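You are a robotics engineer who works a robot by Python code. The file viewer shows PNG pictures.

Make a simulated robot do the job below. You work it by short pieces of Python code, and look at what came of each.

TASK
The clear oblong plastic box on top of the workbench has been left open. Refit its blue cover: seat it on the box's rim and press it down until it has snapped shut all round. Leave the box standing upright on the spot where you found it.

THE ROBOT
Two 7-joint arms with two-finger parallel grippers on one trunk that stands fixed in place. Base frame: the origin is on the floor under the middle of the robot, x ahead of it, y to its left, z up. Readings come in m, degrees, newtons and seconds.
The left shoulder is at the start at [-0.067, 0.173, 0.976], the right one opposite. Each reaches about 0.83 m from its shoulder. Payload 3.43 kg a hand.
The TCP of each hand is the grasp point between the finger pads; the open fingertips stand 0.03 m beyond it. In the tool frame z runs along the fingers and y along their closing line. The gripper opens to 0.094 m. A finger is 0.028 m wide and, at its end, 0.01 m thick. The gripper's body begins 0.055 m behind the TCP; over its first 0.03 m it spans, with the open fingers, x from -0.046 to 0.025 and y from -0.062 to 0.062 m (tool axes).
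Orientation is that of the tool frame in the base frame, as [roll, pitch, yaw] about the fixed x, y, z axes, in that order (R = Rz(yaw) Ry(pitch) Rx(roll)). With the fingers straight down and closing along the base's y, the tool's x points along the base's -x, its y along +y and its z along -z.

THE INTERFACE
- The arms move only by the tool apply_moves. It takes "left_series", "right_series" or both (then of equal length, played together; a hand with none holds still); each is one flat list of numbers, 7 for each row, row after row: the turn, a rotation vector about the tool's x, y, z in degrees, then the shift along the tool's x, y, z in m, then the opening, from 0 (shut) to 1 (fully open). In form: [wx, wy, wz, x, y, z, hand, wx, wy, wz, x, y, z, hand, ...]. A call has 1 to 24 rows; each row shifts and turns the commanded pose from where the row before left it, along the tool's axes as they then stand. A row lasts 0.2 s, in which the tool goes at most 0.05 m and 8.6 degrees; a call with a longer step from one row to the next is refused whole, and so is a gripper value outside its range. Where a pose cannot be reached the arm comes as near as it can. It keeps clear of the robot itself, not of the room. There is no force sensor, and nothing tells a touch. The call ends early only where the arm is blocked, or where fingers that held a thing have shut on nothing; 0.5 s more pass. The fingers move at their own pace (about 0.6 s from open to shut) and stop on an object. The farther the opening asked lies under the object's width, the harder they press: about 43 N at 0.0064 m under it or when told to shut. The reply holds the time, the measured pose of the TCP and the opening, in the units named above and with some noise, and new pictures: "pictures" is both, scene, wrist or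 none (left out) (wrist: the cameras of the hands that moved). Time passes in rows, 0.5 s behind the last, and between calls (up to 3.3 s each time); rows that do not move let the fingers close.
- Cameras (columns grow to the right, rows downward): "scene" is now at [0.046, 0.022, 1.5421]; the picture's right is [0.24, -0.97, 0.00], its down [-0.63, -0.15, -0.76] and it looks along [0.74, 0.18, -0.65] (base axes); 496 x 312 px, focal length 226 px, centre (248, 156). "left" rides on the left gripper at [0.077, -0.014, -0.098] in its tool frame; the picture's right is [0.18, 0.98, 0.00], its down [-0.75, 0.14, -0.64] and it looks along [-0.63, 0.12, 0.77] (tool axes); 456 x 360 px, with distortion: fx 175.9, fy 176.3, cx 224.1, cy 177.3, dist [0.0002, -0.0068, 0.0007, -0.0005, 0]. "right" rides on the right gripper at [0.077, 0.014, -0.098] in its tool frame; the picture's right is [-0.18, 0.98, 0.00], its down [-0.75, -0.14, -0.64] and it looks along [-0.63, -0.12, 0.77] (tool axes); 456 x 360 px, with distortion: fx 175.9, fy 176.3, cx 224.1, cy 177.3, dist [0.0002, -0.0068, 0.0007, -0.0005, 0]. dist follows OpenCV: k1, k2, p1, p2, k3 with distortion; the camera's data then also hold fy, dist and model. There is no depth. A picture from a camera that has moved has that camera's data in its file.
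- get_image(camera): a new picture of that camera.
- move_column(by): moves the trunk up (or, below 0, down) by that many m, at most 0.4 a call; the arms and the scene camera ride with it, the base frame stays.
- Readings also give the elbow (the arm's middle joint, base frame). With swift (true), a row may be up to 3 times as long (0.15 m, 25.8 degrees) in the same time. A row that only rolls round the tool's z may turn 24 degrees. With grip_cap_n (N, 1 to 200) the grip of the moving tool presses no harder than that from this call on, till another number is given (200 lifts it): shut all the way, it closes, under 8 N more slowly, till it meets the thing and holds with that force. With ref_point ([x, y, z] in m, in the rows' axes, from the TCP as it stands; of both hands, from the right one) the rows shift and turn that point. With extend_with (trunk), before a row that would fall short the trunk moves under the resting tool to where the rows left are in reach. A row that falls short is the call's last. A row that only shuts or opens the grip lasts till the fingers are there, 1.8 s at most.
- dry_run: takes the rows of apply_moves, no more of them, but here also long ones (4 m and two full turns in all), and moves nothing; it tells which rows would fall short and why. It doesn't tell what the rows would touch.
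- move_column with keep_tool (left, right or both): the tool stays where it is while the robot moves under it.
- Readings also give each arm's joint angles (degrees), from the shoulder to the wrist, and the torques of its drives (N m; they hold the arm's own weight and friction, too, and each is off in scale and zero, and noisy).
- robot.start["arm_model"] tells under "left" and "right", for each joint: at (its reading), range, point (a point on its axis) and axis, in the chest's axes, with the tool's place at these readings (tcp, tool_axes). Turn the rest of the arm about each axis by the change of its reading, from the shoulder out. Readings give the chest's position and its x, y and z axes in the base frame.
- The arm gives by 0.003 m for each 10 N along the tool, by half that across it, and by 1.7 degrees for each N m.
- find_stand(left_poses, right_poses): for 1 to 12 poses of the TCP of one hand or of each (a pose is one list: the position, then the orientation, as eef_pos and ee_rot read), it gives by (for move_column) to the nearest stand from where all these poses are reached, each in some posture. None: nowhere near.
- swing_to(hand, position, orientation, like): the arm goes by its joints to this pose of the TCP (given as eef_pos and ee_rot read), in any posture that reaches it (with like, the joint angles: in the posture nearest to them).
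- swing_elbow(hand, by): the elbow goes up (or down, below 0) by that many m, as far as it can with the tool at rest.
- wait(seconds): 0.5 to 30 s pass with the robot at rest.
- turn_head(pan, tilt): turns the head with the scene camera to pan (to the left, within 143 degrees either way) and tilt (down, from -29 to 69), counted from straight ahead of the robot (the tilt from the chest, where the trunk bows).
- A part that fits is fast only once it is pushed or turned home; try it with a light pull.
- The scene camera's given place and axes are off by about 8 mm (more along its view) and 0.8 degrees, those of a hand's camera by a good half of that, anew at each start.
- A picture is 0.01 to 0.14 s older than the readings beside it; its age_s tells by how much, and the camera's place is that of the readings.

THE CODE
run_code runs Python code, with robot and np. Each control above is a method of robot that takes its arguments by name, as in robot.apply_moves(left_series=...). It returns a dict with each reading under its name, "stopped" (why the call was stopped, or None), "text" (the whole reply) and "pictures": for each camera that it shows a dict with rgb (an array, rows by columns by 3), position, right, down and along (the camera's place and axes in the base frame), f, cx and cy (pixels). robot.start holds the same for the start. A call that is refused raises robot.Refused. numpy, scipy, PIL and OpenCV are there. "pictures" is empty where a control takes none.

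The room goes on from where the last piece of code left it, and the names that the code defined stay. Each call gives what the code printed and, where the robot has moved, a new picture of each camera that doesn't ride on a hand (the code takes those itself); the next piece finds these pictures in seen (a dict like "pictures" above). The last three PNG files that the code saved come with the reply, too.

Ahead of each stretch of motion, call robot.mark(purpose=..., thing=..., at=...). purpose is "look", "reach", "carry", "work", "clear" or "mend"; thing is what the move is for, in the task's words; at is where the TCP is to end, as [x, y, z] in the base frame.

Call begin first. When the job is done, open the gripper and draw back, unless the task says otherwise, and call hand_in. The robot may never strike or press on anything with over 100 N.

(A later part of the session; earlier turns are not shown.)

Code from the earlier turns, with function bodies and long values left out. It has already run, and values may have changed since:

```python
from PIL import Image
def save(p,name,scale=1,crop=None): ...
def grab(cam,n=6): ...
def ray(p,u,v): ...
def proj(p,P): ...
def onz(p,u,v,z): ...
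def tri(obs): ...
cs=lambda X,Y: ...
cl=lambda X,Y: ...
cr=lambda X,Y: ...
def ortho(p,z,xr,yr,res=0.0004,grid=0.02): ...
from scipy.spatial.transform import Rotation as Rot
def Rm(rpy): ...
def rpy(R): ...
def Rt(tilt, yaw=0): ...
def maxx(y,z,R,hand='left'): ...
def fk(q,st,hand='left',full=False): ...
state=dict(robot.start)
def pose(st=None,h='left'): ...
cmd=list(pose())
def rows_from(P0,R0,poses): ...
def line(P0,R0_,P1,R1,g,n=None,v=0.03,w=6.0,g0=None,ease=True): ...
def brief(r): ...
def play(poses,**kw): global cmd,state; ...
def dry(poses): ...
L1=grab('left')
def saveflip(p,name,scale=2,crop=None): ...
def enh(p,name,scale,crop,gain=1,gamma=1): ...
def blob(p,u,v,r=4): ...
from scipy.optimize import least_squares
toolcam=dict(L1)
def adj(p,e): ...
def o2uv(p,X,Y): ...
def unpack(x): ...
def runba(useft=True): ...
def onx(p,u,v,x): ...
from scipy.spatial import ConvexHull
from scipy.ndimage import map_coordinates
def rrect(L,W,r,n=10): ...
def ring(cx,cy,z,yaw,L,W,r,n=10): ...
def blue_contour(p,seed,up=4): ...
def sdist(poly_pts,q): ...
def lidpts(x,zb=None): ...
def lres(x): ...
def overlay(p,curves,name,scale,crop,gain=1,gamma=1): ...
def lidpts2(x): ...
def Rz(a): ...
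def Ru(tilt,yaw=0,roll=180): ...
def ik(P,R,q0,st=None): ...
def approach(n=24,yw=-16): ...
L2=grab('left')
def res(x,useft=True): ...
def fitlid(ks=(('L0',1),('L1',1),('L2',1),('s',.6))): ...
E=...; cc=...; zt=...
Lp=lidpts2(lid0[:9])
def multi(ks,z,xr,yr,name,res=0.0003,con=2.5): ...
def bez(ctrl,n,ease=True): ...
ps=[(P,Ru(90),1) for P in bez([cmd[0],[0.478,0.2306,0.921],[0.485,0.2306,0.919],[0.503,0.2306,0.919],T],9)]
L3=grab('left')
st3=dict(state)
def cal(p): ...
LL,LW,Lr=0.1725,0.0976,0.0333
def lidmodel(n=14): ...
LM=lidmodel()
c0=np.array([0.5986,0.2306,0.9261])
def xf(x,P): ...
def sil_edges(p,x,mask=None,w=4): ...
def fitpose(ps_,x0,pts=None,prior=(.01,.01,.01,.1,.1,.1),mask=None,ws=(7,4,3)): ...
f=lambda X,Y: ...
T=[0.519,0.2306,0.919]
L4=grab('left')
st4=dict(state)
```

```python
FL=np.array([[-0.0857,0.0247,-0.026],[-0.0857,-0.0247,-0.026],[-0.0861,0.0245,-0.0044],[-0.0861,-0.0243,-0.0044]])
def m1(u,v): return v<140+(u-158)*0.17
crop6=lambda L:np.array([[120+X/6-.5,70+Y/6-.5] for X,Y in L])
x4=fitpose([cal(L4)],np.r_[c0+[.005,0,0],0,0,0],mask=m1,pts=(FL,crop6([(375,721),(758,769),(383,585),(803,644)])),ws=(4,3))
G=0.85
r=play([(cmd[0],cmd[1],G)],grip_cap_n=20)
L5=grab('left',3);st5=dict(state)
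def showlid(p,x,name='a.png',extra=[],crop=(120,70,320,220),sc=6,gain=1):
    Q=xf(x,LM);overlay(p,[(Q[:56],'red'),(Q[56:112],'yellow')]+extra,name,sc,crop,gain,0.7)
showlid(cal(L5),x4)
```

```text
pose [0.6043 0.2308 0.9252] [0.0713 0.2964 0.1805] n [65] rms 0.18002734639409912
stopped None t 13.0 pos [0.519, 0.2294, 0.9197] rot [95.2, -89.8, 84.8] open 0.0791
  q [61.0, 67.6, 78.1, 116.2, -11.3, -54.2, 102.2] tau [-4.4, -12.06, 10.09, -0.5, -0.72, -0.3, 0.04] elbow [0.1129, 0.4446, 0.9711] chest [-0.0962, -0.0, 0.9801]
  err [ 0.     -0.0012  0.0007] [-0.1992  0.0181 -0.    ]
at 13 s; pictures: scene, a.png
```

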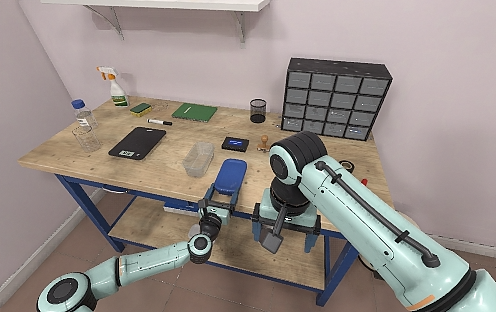

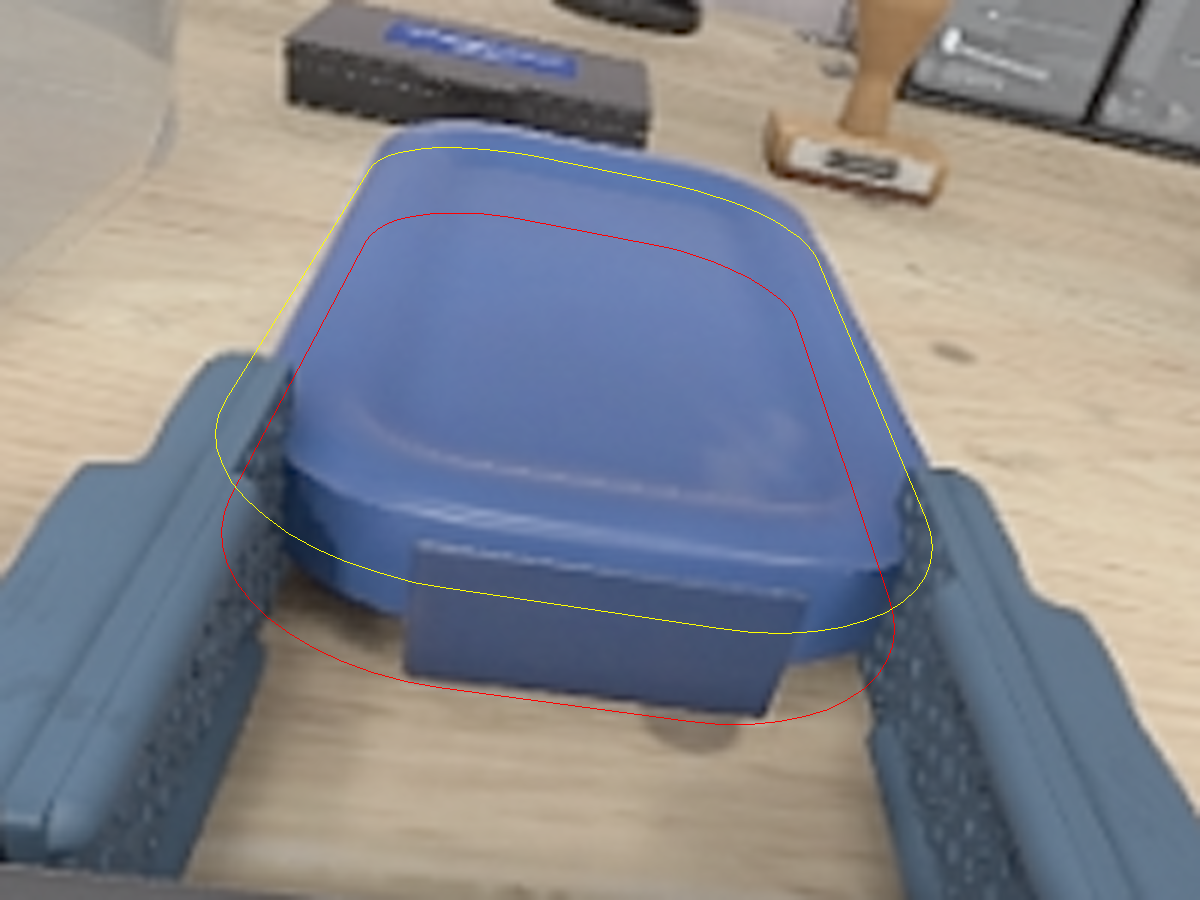

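```python
TC=adj(toolcam,E[0])
def campose(p,P,R):
    q=dict(p);q.update(position=P+R@TC['position'],right=R@TC['right'],down=R@TC['down'],along=R@TC['along']);return q
L5=grab('left',8)
for nm,p,st in (('3',L3,st3),('4',L4,st4),('5',L5,st5)):
    P,R=fk(st['left_joint angles'],st)
    print(nm,'fk',P,Rot.from_matrix(R@Ru(90).T).as_rotvec(degrees=True),'cam',p['position'],p['along'],p['right'])
    uv=blob(p,*proj(cal(p),[0.676,0.138,zt])[0],5)
    print('  D',uv,onz(cal(p),*uv,zt),onz(campose(p,P,R),*uv,zt))
c5=campose(L5,*cmd)
x5=fitpose([c5],np.r_[c0+[.019,0,0],0,0,0],mask=m1,pts=(FL,crop6([(405,672),(767,716),(415,542),(808,596)])),ws=(4,3))
c4=campose(L4,*cmd)
x4=fitpose([c4],np.r_[c0+[.005,0,0],0,0,0],mask=m1,pts=(FL,crop6([(375,721),(758,769),(383,585),(803,644)])),ws=(4,3))
enh(L5,'a.png',12,(155,120,280,200),1.6,0.6)
enh(L4,'b.png',12,(155,120,280,205),1.6,0.6)
enh(L1,'c.png',20,(235,0,290,45),1.8,0.6)
```

```text
3 fk [0.5106 0.2314 0.9184] [0.0926 0.1716 0.0443] cam [0.4119 0.2459 0.9948] [ 0.765  -0.1174 -0.6332] [-0.0013 -0.9835  0.1808]
  D (np.float64(277.8204780112341), np.float64(125.50415364113034)) [0.6731 0.1387 0.9001] [0.6776 0.1376 0.9001]
4 fk [0.5186 0.2303 0.9187] [0.0937 0.1619 0.0487] cam [0.4198 0.245  0.9945] [ 0.7662 -0.1159 -0.6321] [ 0.0003 -0.9835  0.1808]
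  D (np.float64(278.47552824816427), np.float64(127.84579649333133)) [0.6727 0.1395 0.9001] [0.6773 0.1375 0.9001]
5 fk [0.5186 0.2298 0.9184] [-0.3018  0.0509  0.0066] cam [0.4201 0.2441 0.9957] [ 0.7665 -0.1222 -0.6305] [-0.0008 -0.9819  0.1895]
  D (np.float64(278.2276177115931), np.float64(128.40577677061978)) [0.6766 0.136  0.9001] [0.6767 0.137  0.9001]
pose [0.6151 0.2306 0.927 ] [-0.0093  0.4003  1.7061] n [59] rms 0.324313613644186
pose [0.6056 0.2305 0.9271] [-0.1195  0.2303  0.1748] n [66] rms 0.20050195520970354
at 13 s; pictures: a.png, b.png, c.png
```

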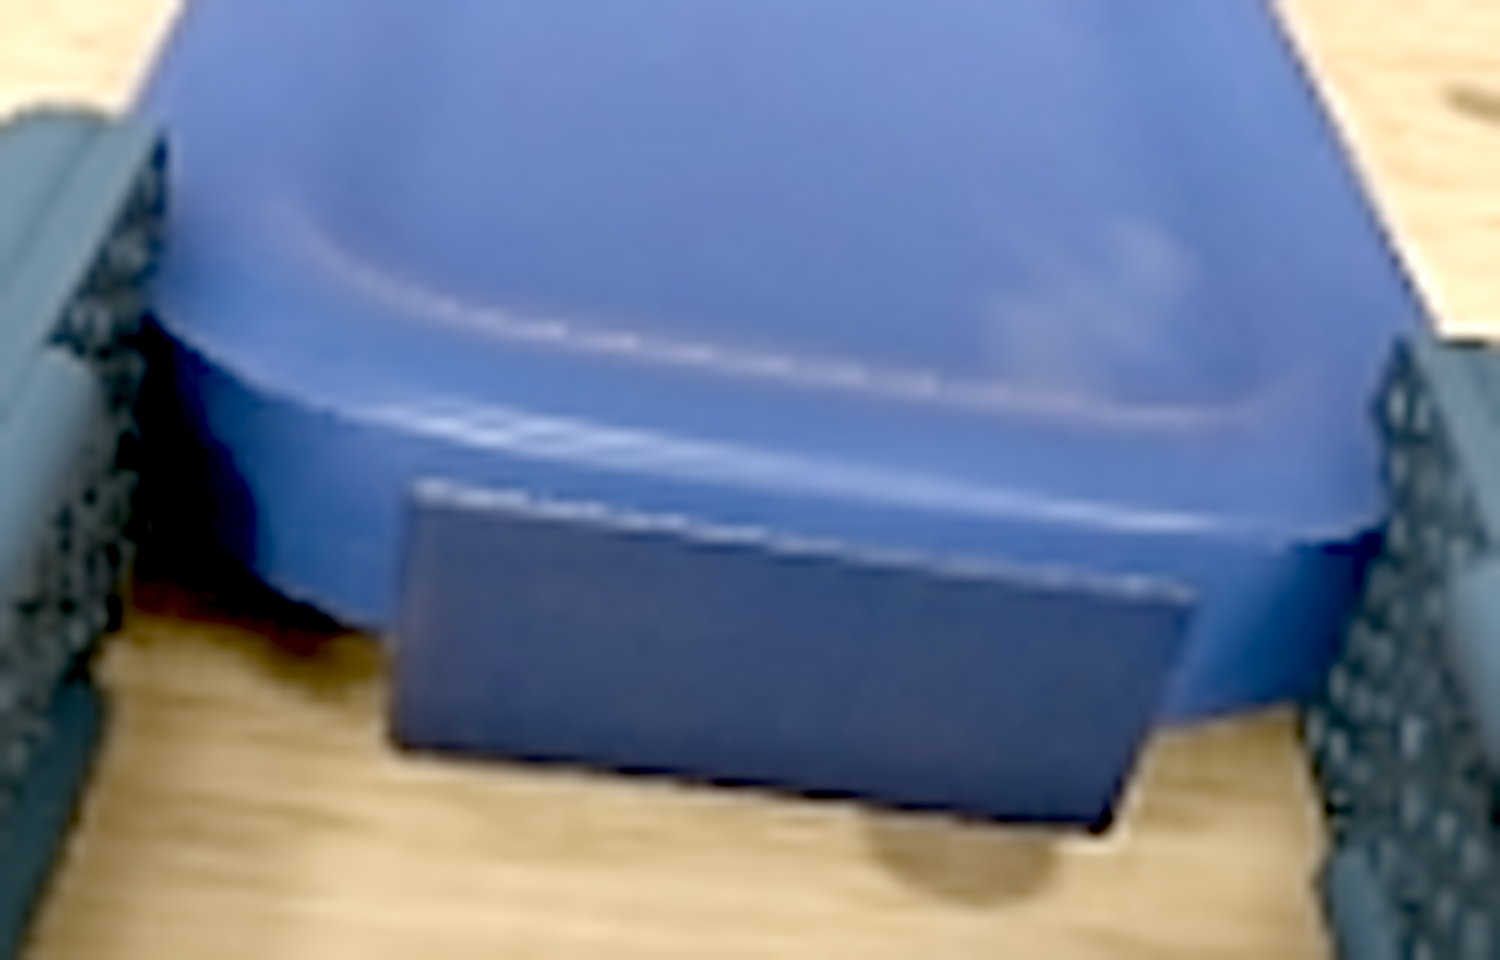

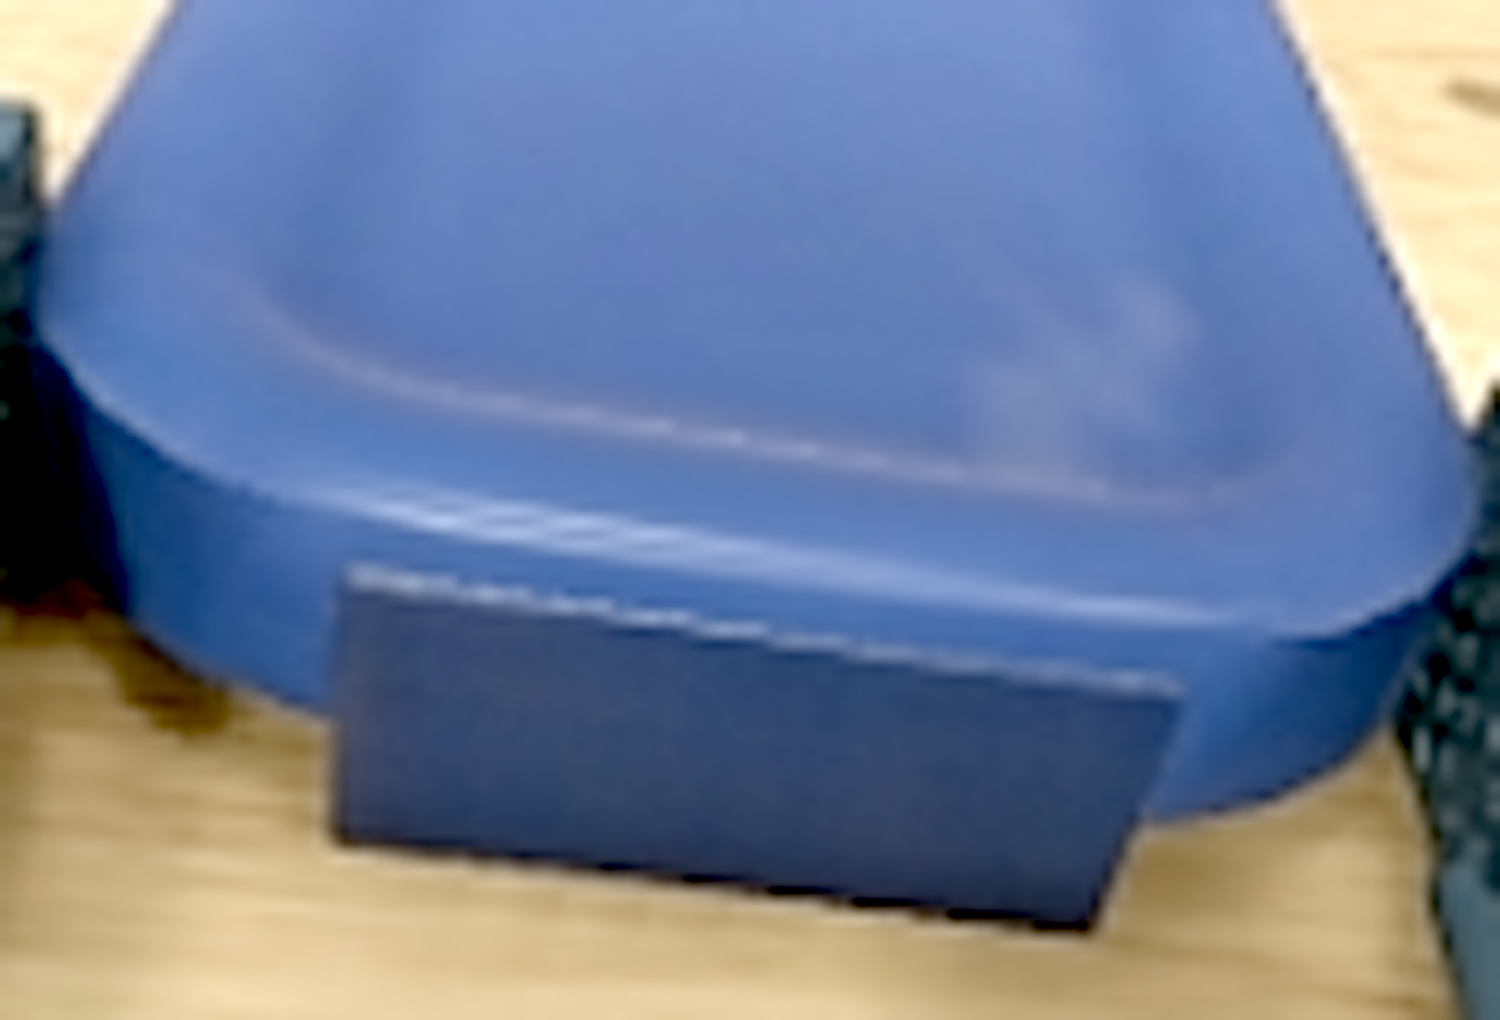

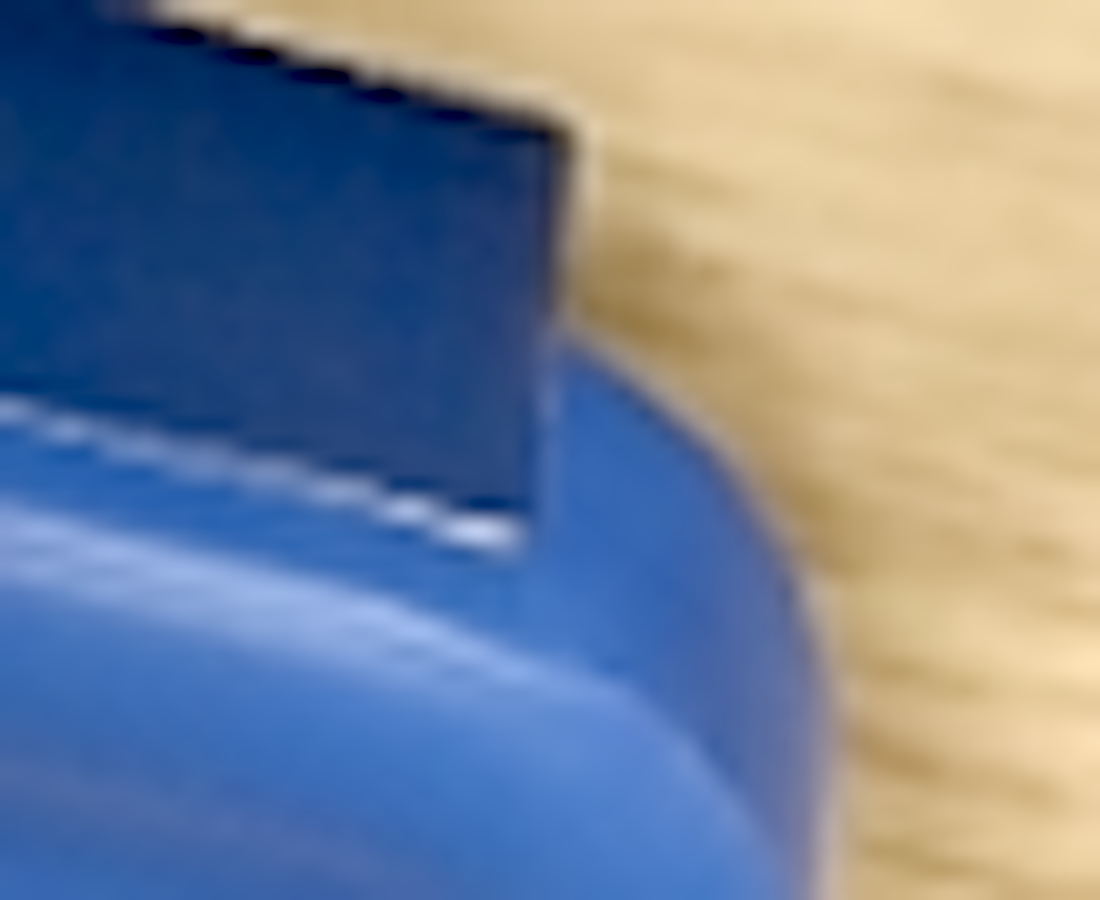

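```python
T=[0.504,0.2274,0.918]
robot.mark(purpose='mend',thing='blue cover',at=T)
G=0.40
ps=line(*cmd,T,Ru(90,1.7),0.62,n=4,g0=0.88)
ps+=[(ps[-1][0],ps[-1][1],G)]
r=play(ps,grip_cap_n=20)
L6=grab('left',3);st6=dict(state);c6=campose(L6,*cmd)
showlid(c6,x5)
```

```text
stopped None t 15.1 pos [0.5034, 0.2277, 0.9178] rot [93.2, -89.7, 88.5] open 0.049
  q [61.6, 67.7, 78.1, 119.8, -11.0, -58.9, 101.5] tau [-4.13, -11.59, 9.91, -0.22, -0.85, -0.36, 0.04] elbow [0.1076, 0.4456, 0.9687] chest [-0.0962, -0.0, 0.9801]
  err [-0.0006  0.0003 -0.0002] [-0.2999  0.0079  0.    ]
at 15 s; pictures: scene, a.png
```

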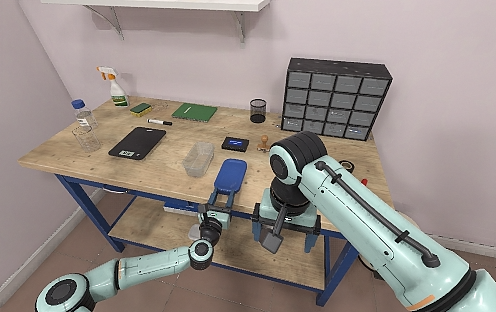

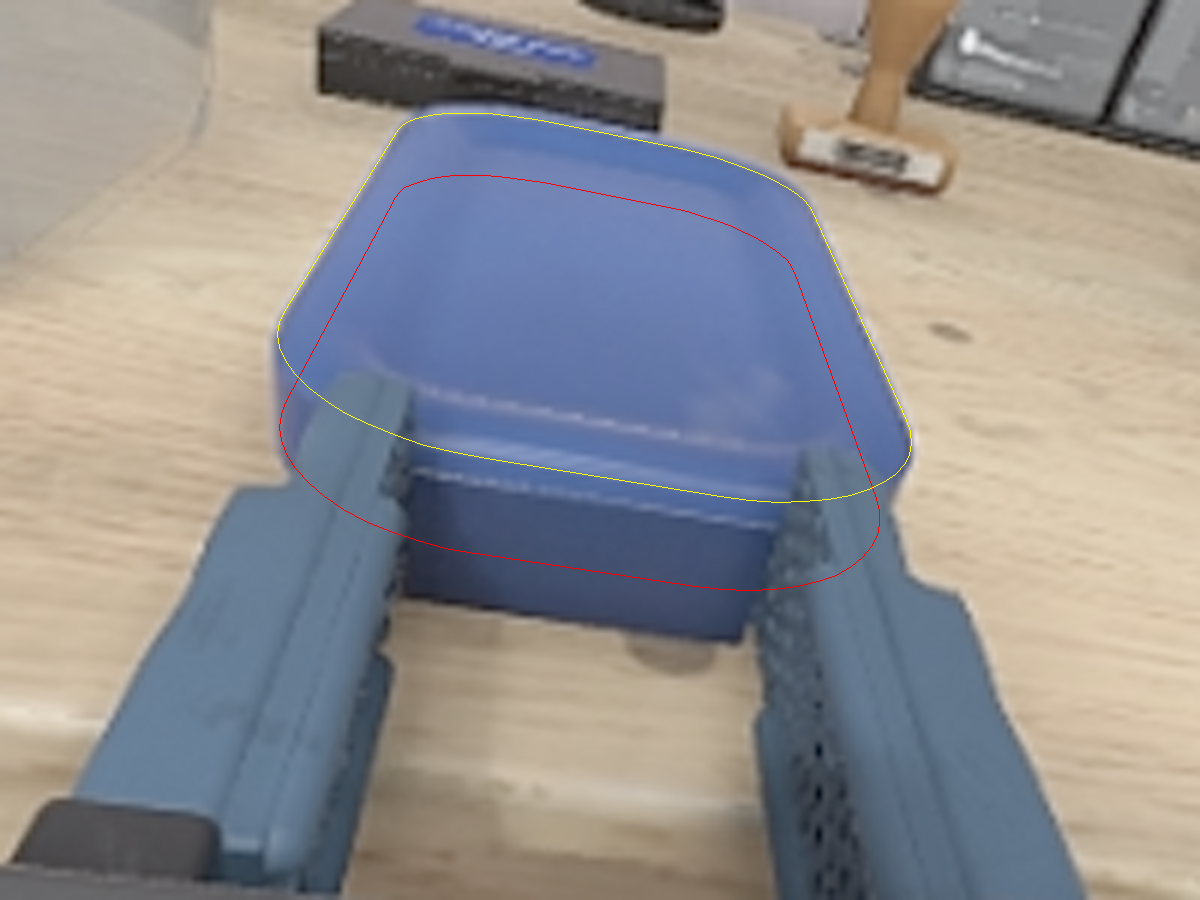

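```python
def tcam(p): return campose(p,np.zeros(3),Ru(90))   # level hand at origin
def inhand(p,x0,prior=(.003,.003,.003,.02,.1,.1)):
    c=tcam(p);x=np.array(x0,float);a=np.asarray(p['rgb'],float)
    for w in (6,3,2.5):
        e=sil_edges(c,x,lambda u,v: v<135+(u-165)*0.17,w)
        eb=[];et=[]
        for t in np.linspace(.12,.88,16):
            u,v=proj(c,xf(x,FL[0]*(1-t)+FL[1]*t))[0];ks=np.arange(-w,w+.01,.25)
            r_=map_coordinates(a[...,0],[v+ks,np.full(len(ks),u)],order=1);m=(r_[:4].mean()+r_[-4:].mean())/2;i=np.argmax(r_>m)
            if i>0 and r_[-4:].mean()-r_[:4].mean()>25: eb.append([u,v+ks[i-1]+.25*(m-r_[i-1])/(r_[i]-r_[i-1])])
            u,v=proj(c,xf(x,FL[2]*(1-t)+FL[3]*t))[0];ks=np.arange(-2.5,2.51,.1)
            r_=map_coordinates(a[...,1],[v+ks,np.full(len(ks),u)],order=3);et.append([u,v+ks[np.argmax(r_)]])
        eb=np.array(eb).reshape(-1,2);et=np.array(et)
        def ld(A,q): d=A[1]-A[0];d=d/np.linalg.norm(d);return (q-A[0])@np.array([-d[1],d[0]])
        def f(y):
            F=proj(c,xf(y,FL))
            return np.r_[sdist(proj(c,xf(y,LM)),e)/.5,ld(F[:2],eb)/.5,ld(F[2:],et)/.5,(y-x0)/np.array(prior)]
        s=least_squares(f,x,x_scale=0.003,loss='soft_l1');x=s.x
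    print('inhand',x[:3],np.degrees(x[3:]),'flap',xf(x,FL[:2].mean(0)),'n',len(e),len(eb),'rms',round(np.std(s.fun)*.5,3));return x
h6=inhand(L6,[0.111,0,0.0085,0,0,0],prior=(.002,.002,.0002,.005,.002,.1))
robot.mark(purpose='carry',thing='blue cover',at=[0.539,0.3727,0.955])
r=play(line(*cmd,[0.504,0.2274,0.935],Ru(90,1.7),G,n=4))
L7=grab('left',2);h7=inhand(L7,h6,prior=(.001,.001,.0005,.01,.1,.1))
showlid(tcam(L7),h7)
```

```text
inhand [ 0.11   -0.0002  0.0089] [-0.06    0.3711 -0.1066] flap [ 0.0241 -0.     -0.0166] n 68 16 rms 0.24
stopped None t 16.4 pos [0.5043, 0.2272, 0.9364] rot [110.1, -89.7, 71.7] open 0.0489
  q [61.5, 64.6, 79.3, 120.2, -7.9, -58.7, 101.9] tau [-4.11, -12.38, 10.4, -0.84, -0.76, -0.2, -0.01] elbow [0.1084, 0.447, 0.9915] chest [-0.0963, -0.0, 0.9798]
  err [ 0.0003 -0.0002  0.0014] [-0.2847  0.0944  0.1   ]
inhand [ 0.1098 -0.0002  0.0088] [-0.1714  0.5665 -0.2224] flap [ 0.0239  0.0001 -0.0164] n 60 14 rms 0.299
at 16 s; pictures: scene, a.png
```

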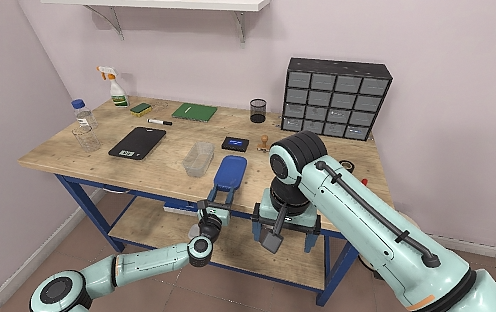

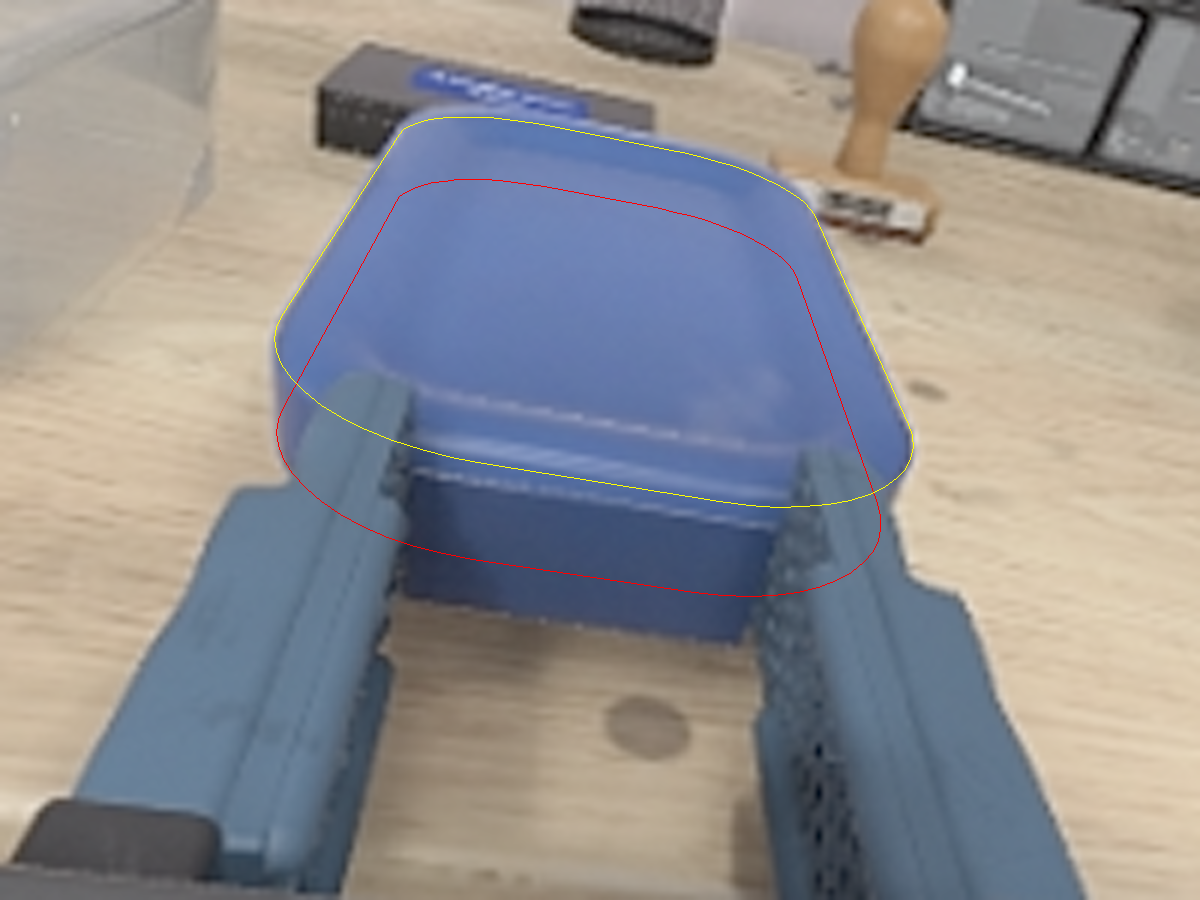

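```python
L7=grab('left',8);c7=campose(L7,*cmd)
c3=campose(L3,np.array([0.511,0.2306,0.919]),Ru(90));c2=campose(L2,np.array([0.472,0.2296,0.965]),Ru(90))
cc.update(L3=c3,L4=c4,L6=c6,L7=c7)
def boxc(cx,cy,z,yaw=0,L=0.165,W=0.0905,r=0.029):
    return [(ring(cx,cy,z,yaw,L,W,r),'red'),(ring(cx,cy,z-0.004,yaw,L,W,r),'yellow'),(ring(cx,cy,zt+.001,yaw,0.132,0.062,0.02),'lime')]
bc=boxc(0.6505,0.3727,0.9595)
overlay(cc['L2'],bc,'a.png',10,(45,60,175,155),2.2)
overlay(c7,bc,'b.png',8,(10,35,170,150),2.2)
overlay(c4,bc,'c.png',8,(0,25,160,145),2.2)
```

```text
at 16 s; pictures: a.png, b.png, c.png
```

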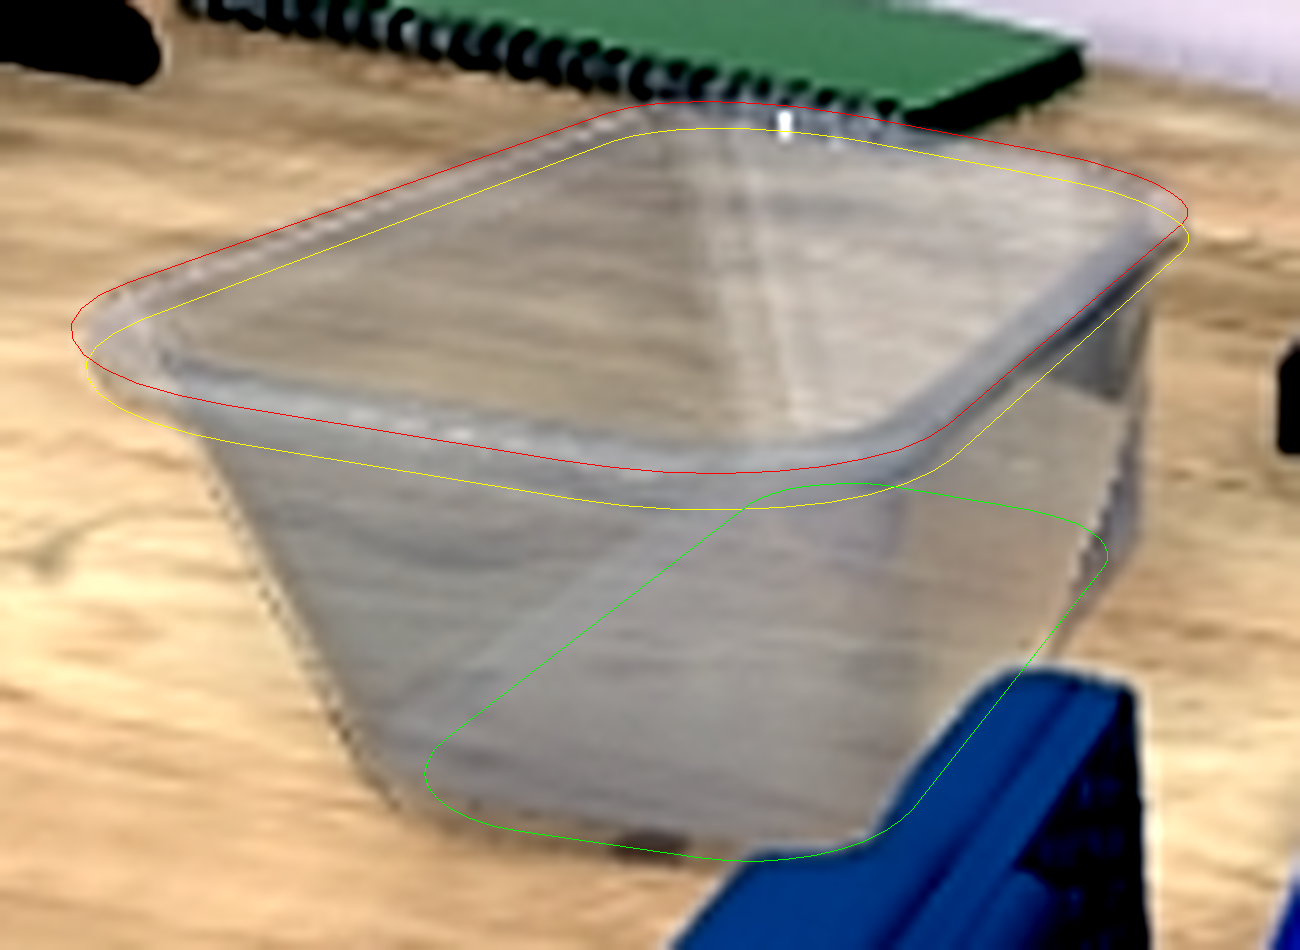

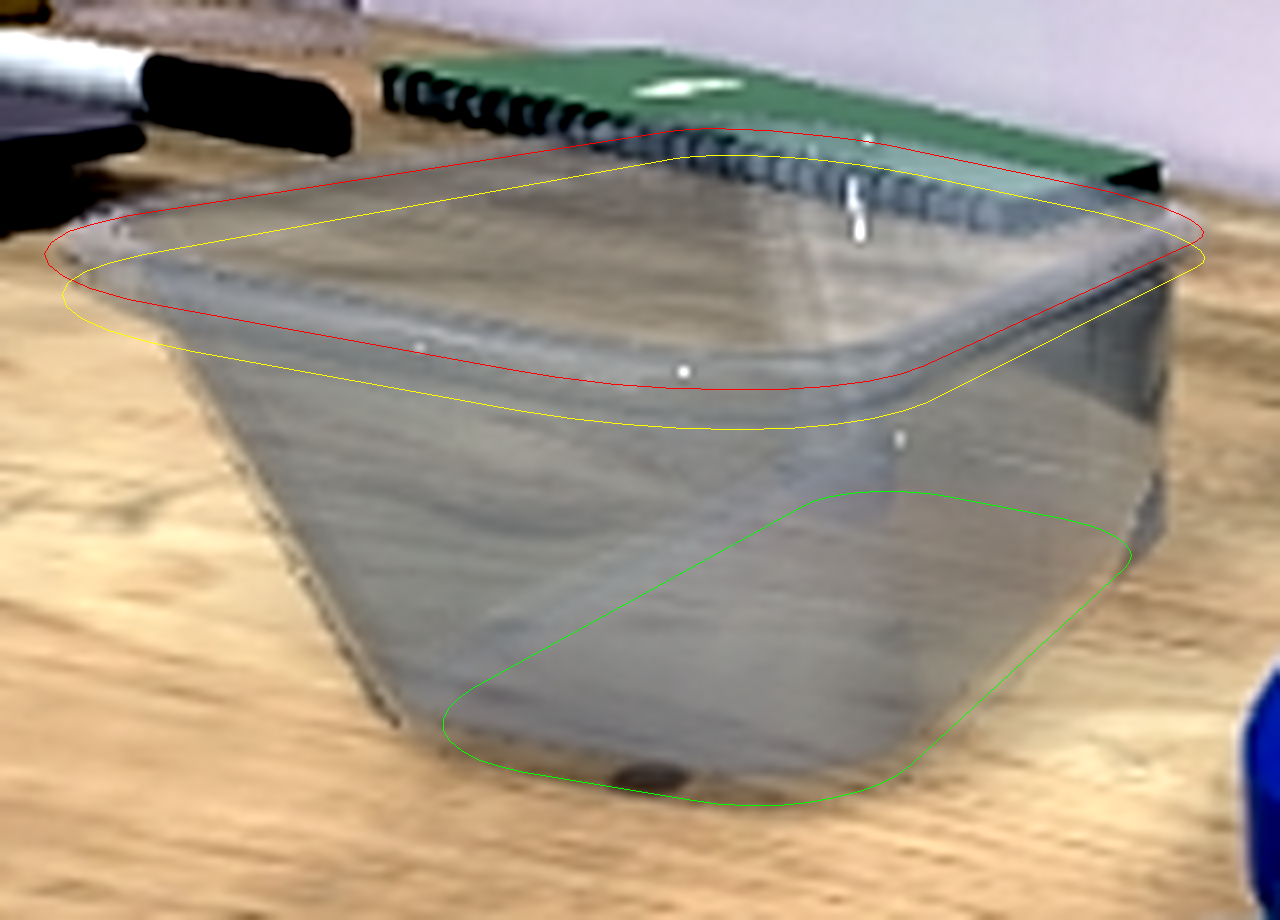

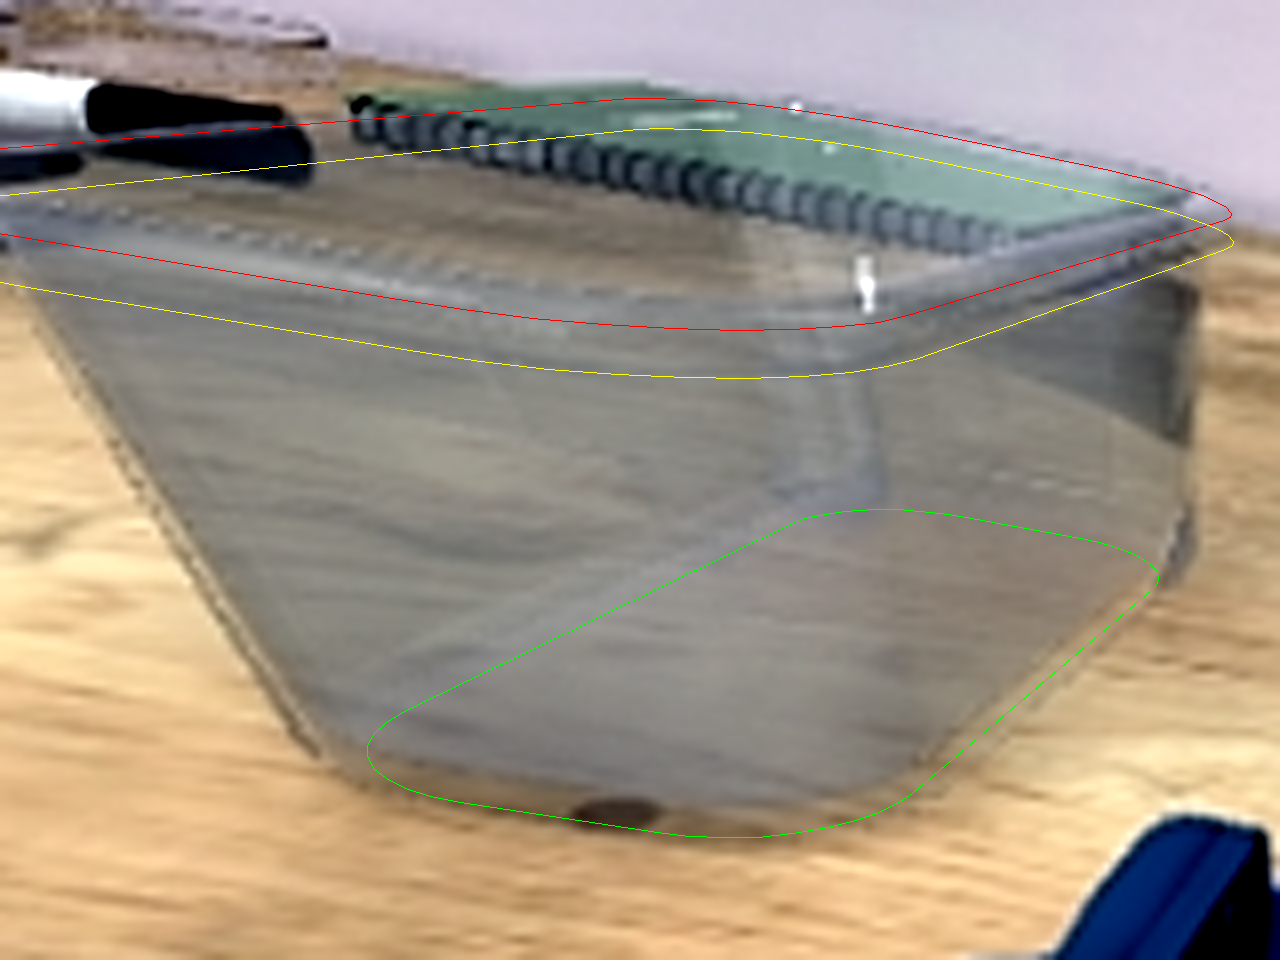

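```python
T=[0.5400,0.3727,0.997]
pts=bez([cmd[0],[0.504,0.2274,1.0],[0.51,0.25,1.015],[0.540,0.3727,1.025],T],14)
ps=[(P,Ru(90,1.7*(1-(i+1)/14)),G) for i,P in enumerate(pts)]
assert all(P[2]>0.99 for P in pts if P[1]>0.258),np.array(pts)
dry(ps)
robot.mark(purpose='carry',thing='blue cover',at=T)
r=play(ps)
L8=grab('left',8);c8=campose(L8,*cmd);s8=grab('scene');st8=dict(state)
h8=inhand(L8,h6,prior=(.001,.001,.0005,.01,.1,.1))
bc=boxc(0.6505,0.3727,0.9605)
overlay(c8,bc,'a.png',7,(130,70,310,220),1.8)
save(s8,'b.png',9,(150,115,260,215))
R8=grab('right');enh(R8,'c.png',8,(340,140,456,260),1.3)
```

```text
every row is in reach
stopped None t 19.6 pos [0.54, 0.3737, 0.9968] rot [44.0, -89.8, 136.1] open 0.0489
  q [74.0, 60.7, 90.4, 101.3, -2.7, -26.8, 100.7] tau [-3.45, -12.94, 10.72, -1.38, -0.49, -0.2, 0.0] elbow [0.0531, 0.4716, 1.0172] chest [-0.0962, -0.0, 0.9798]
  err [ 0.      0.001  -0.0002] [-0.1388 -0.144   0.1   ]
inhand [ 0.1101 -0.0001  0.0089] [-0.1366  0.334  -0.0007] flap [ 0.0243 -0.0001 -0.0166] n 61 16 rms 0.27
at 20 s; pictures: scene, a.png, b.png, c.png
```

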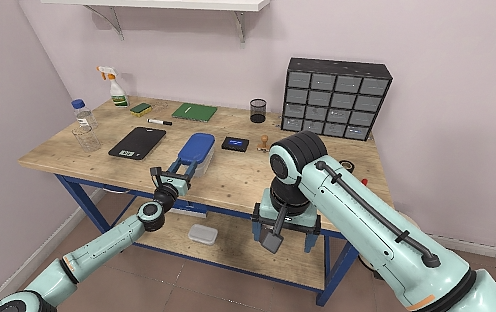

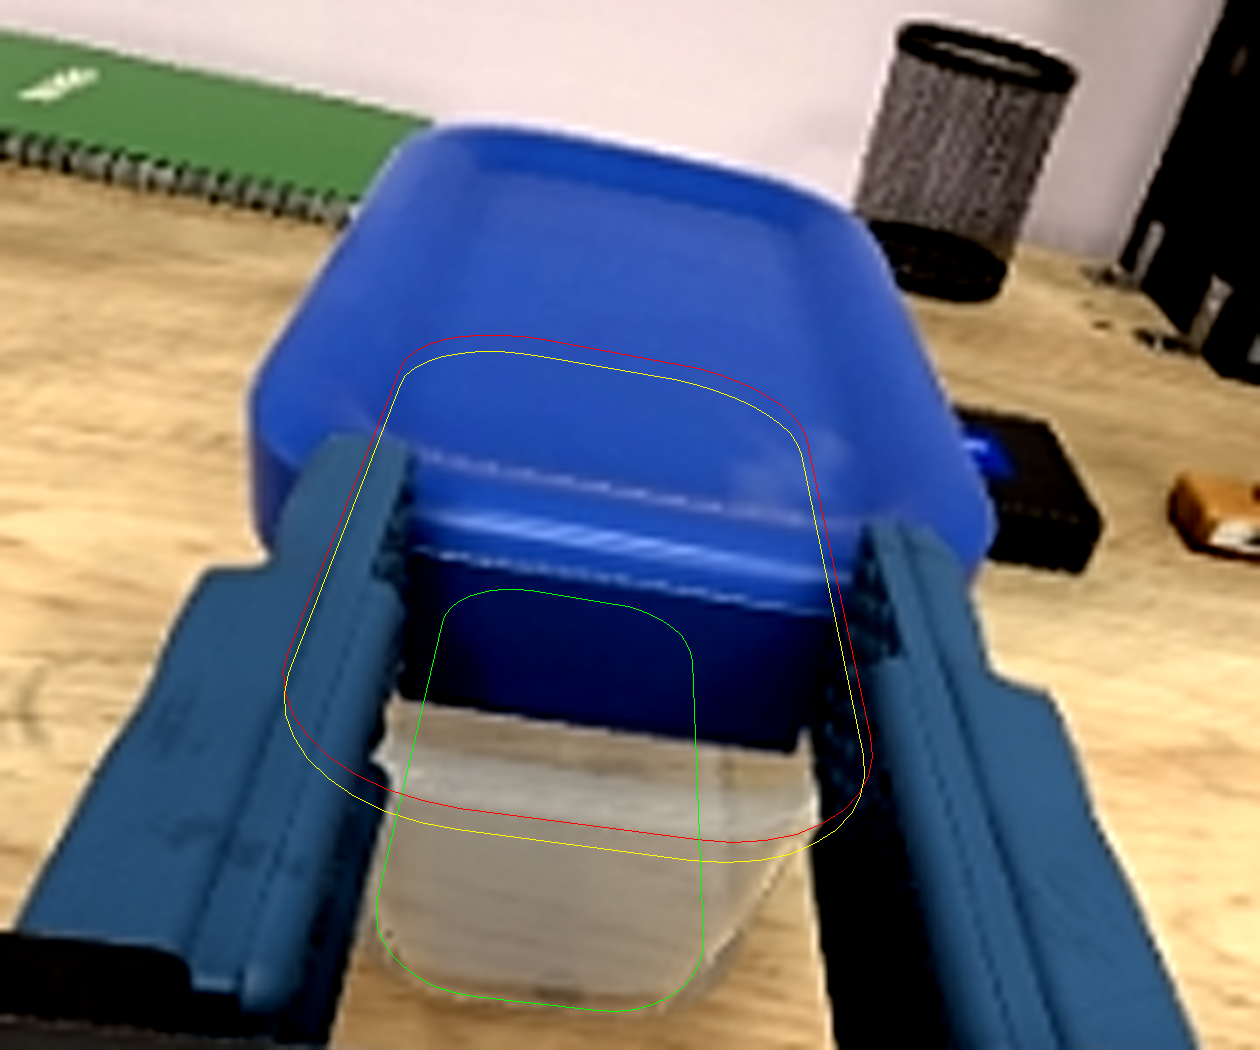

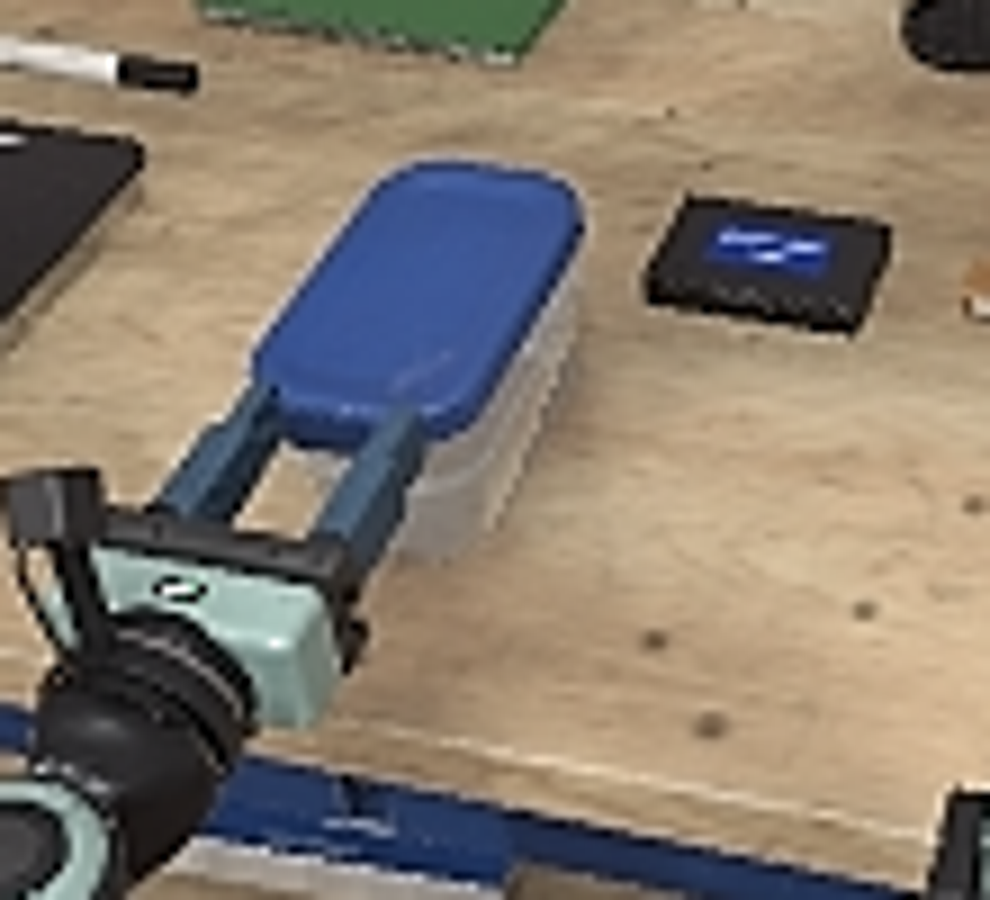

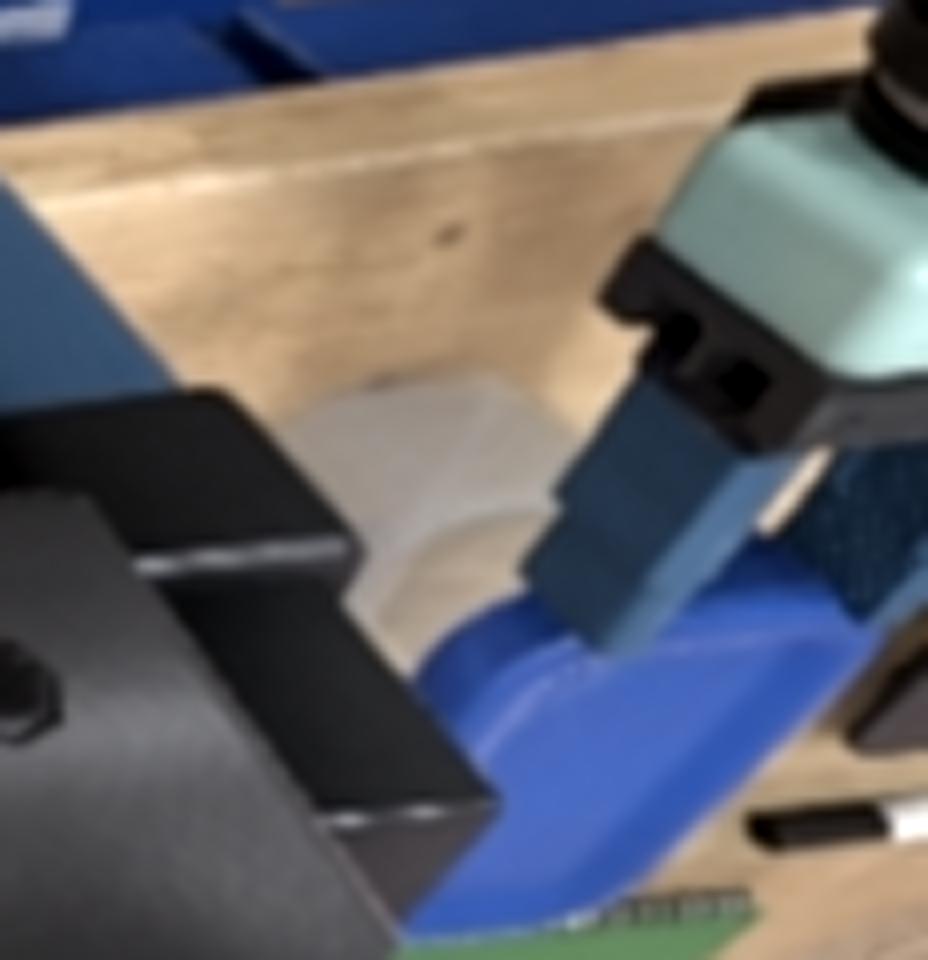

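```python
def stretch(im,lo,hi):
    a=np.asarray(im,float);return Image.fromarray(np.clip((a-lo)/(hi-lo)*255,0,255).astype(np.uint8))
stretch(ortho(c8,0.9595,(0.52,0.60),(0.325,0.42),res=0.0001,grid=0.01),70,190).save('a.png')
stretch(ortho(c8,0.903,(0.56,0.66),(0.31,0.43),res=0.00012,grid=0.01),70,190).save('b.png')
cc['L8']=c8;cc['R8']=dict(cc['R0'],rgb=R8['rgb'])
ims=[stretch(ortho(cc[k],0.9595,(0.54,0.64),(0.31,0.43),res=0.0002,grid=0.01),100,210) for k in ('L1','L2','L0','s')]
im=Image.new('RGB',(1200,1000))
for i,m in enumerate(ims): im.paste(m,(600*(i%2),500*(i//2)))
im.save('c.png')
```

```text
at 20 s; pictures: a.png, b.png, c.png
```

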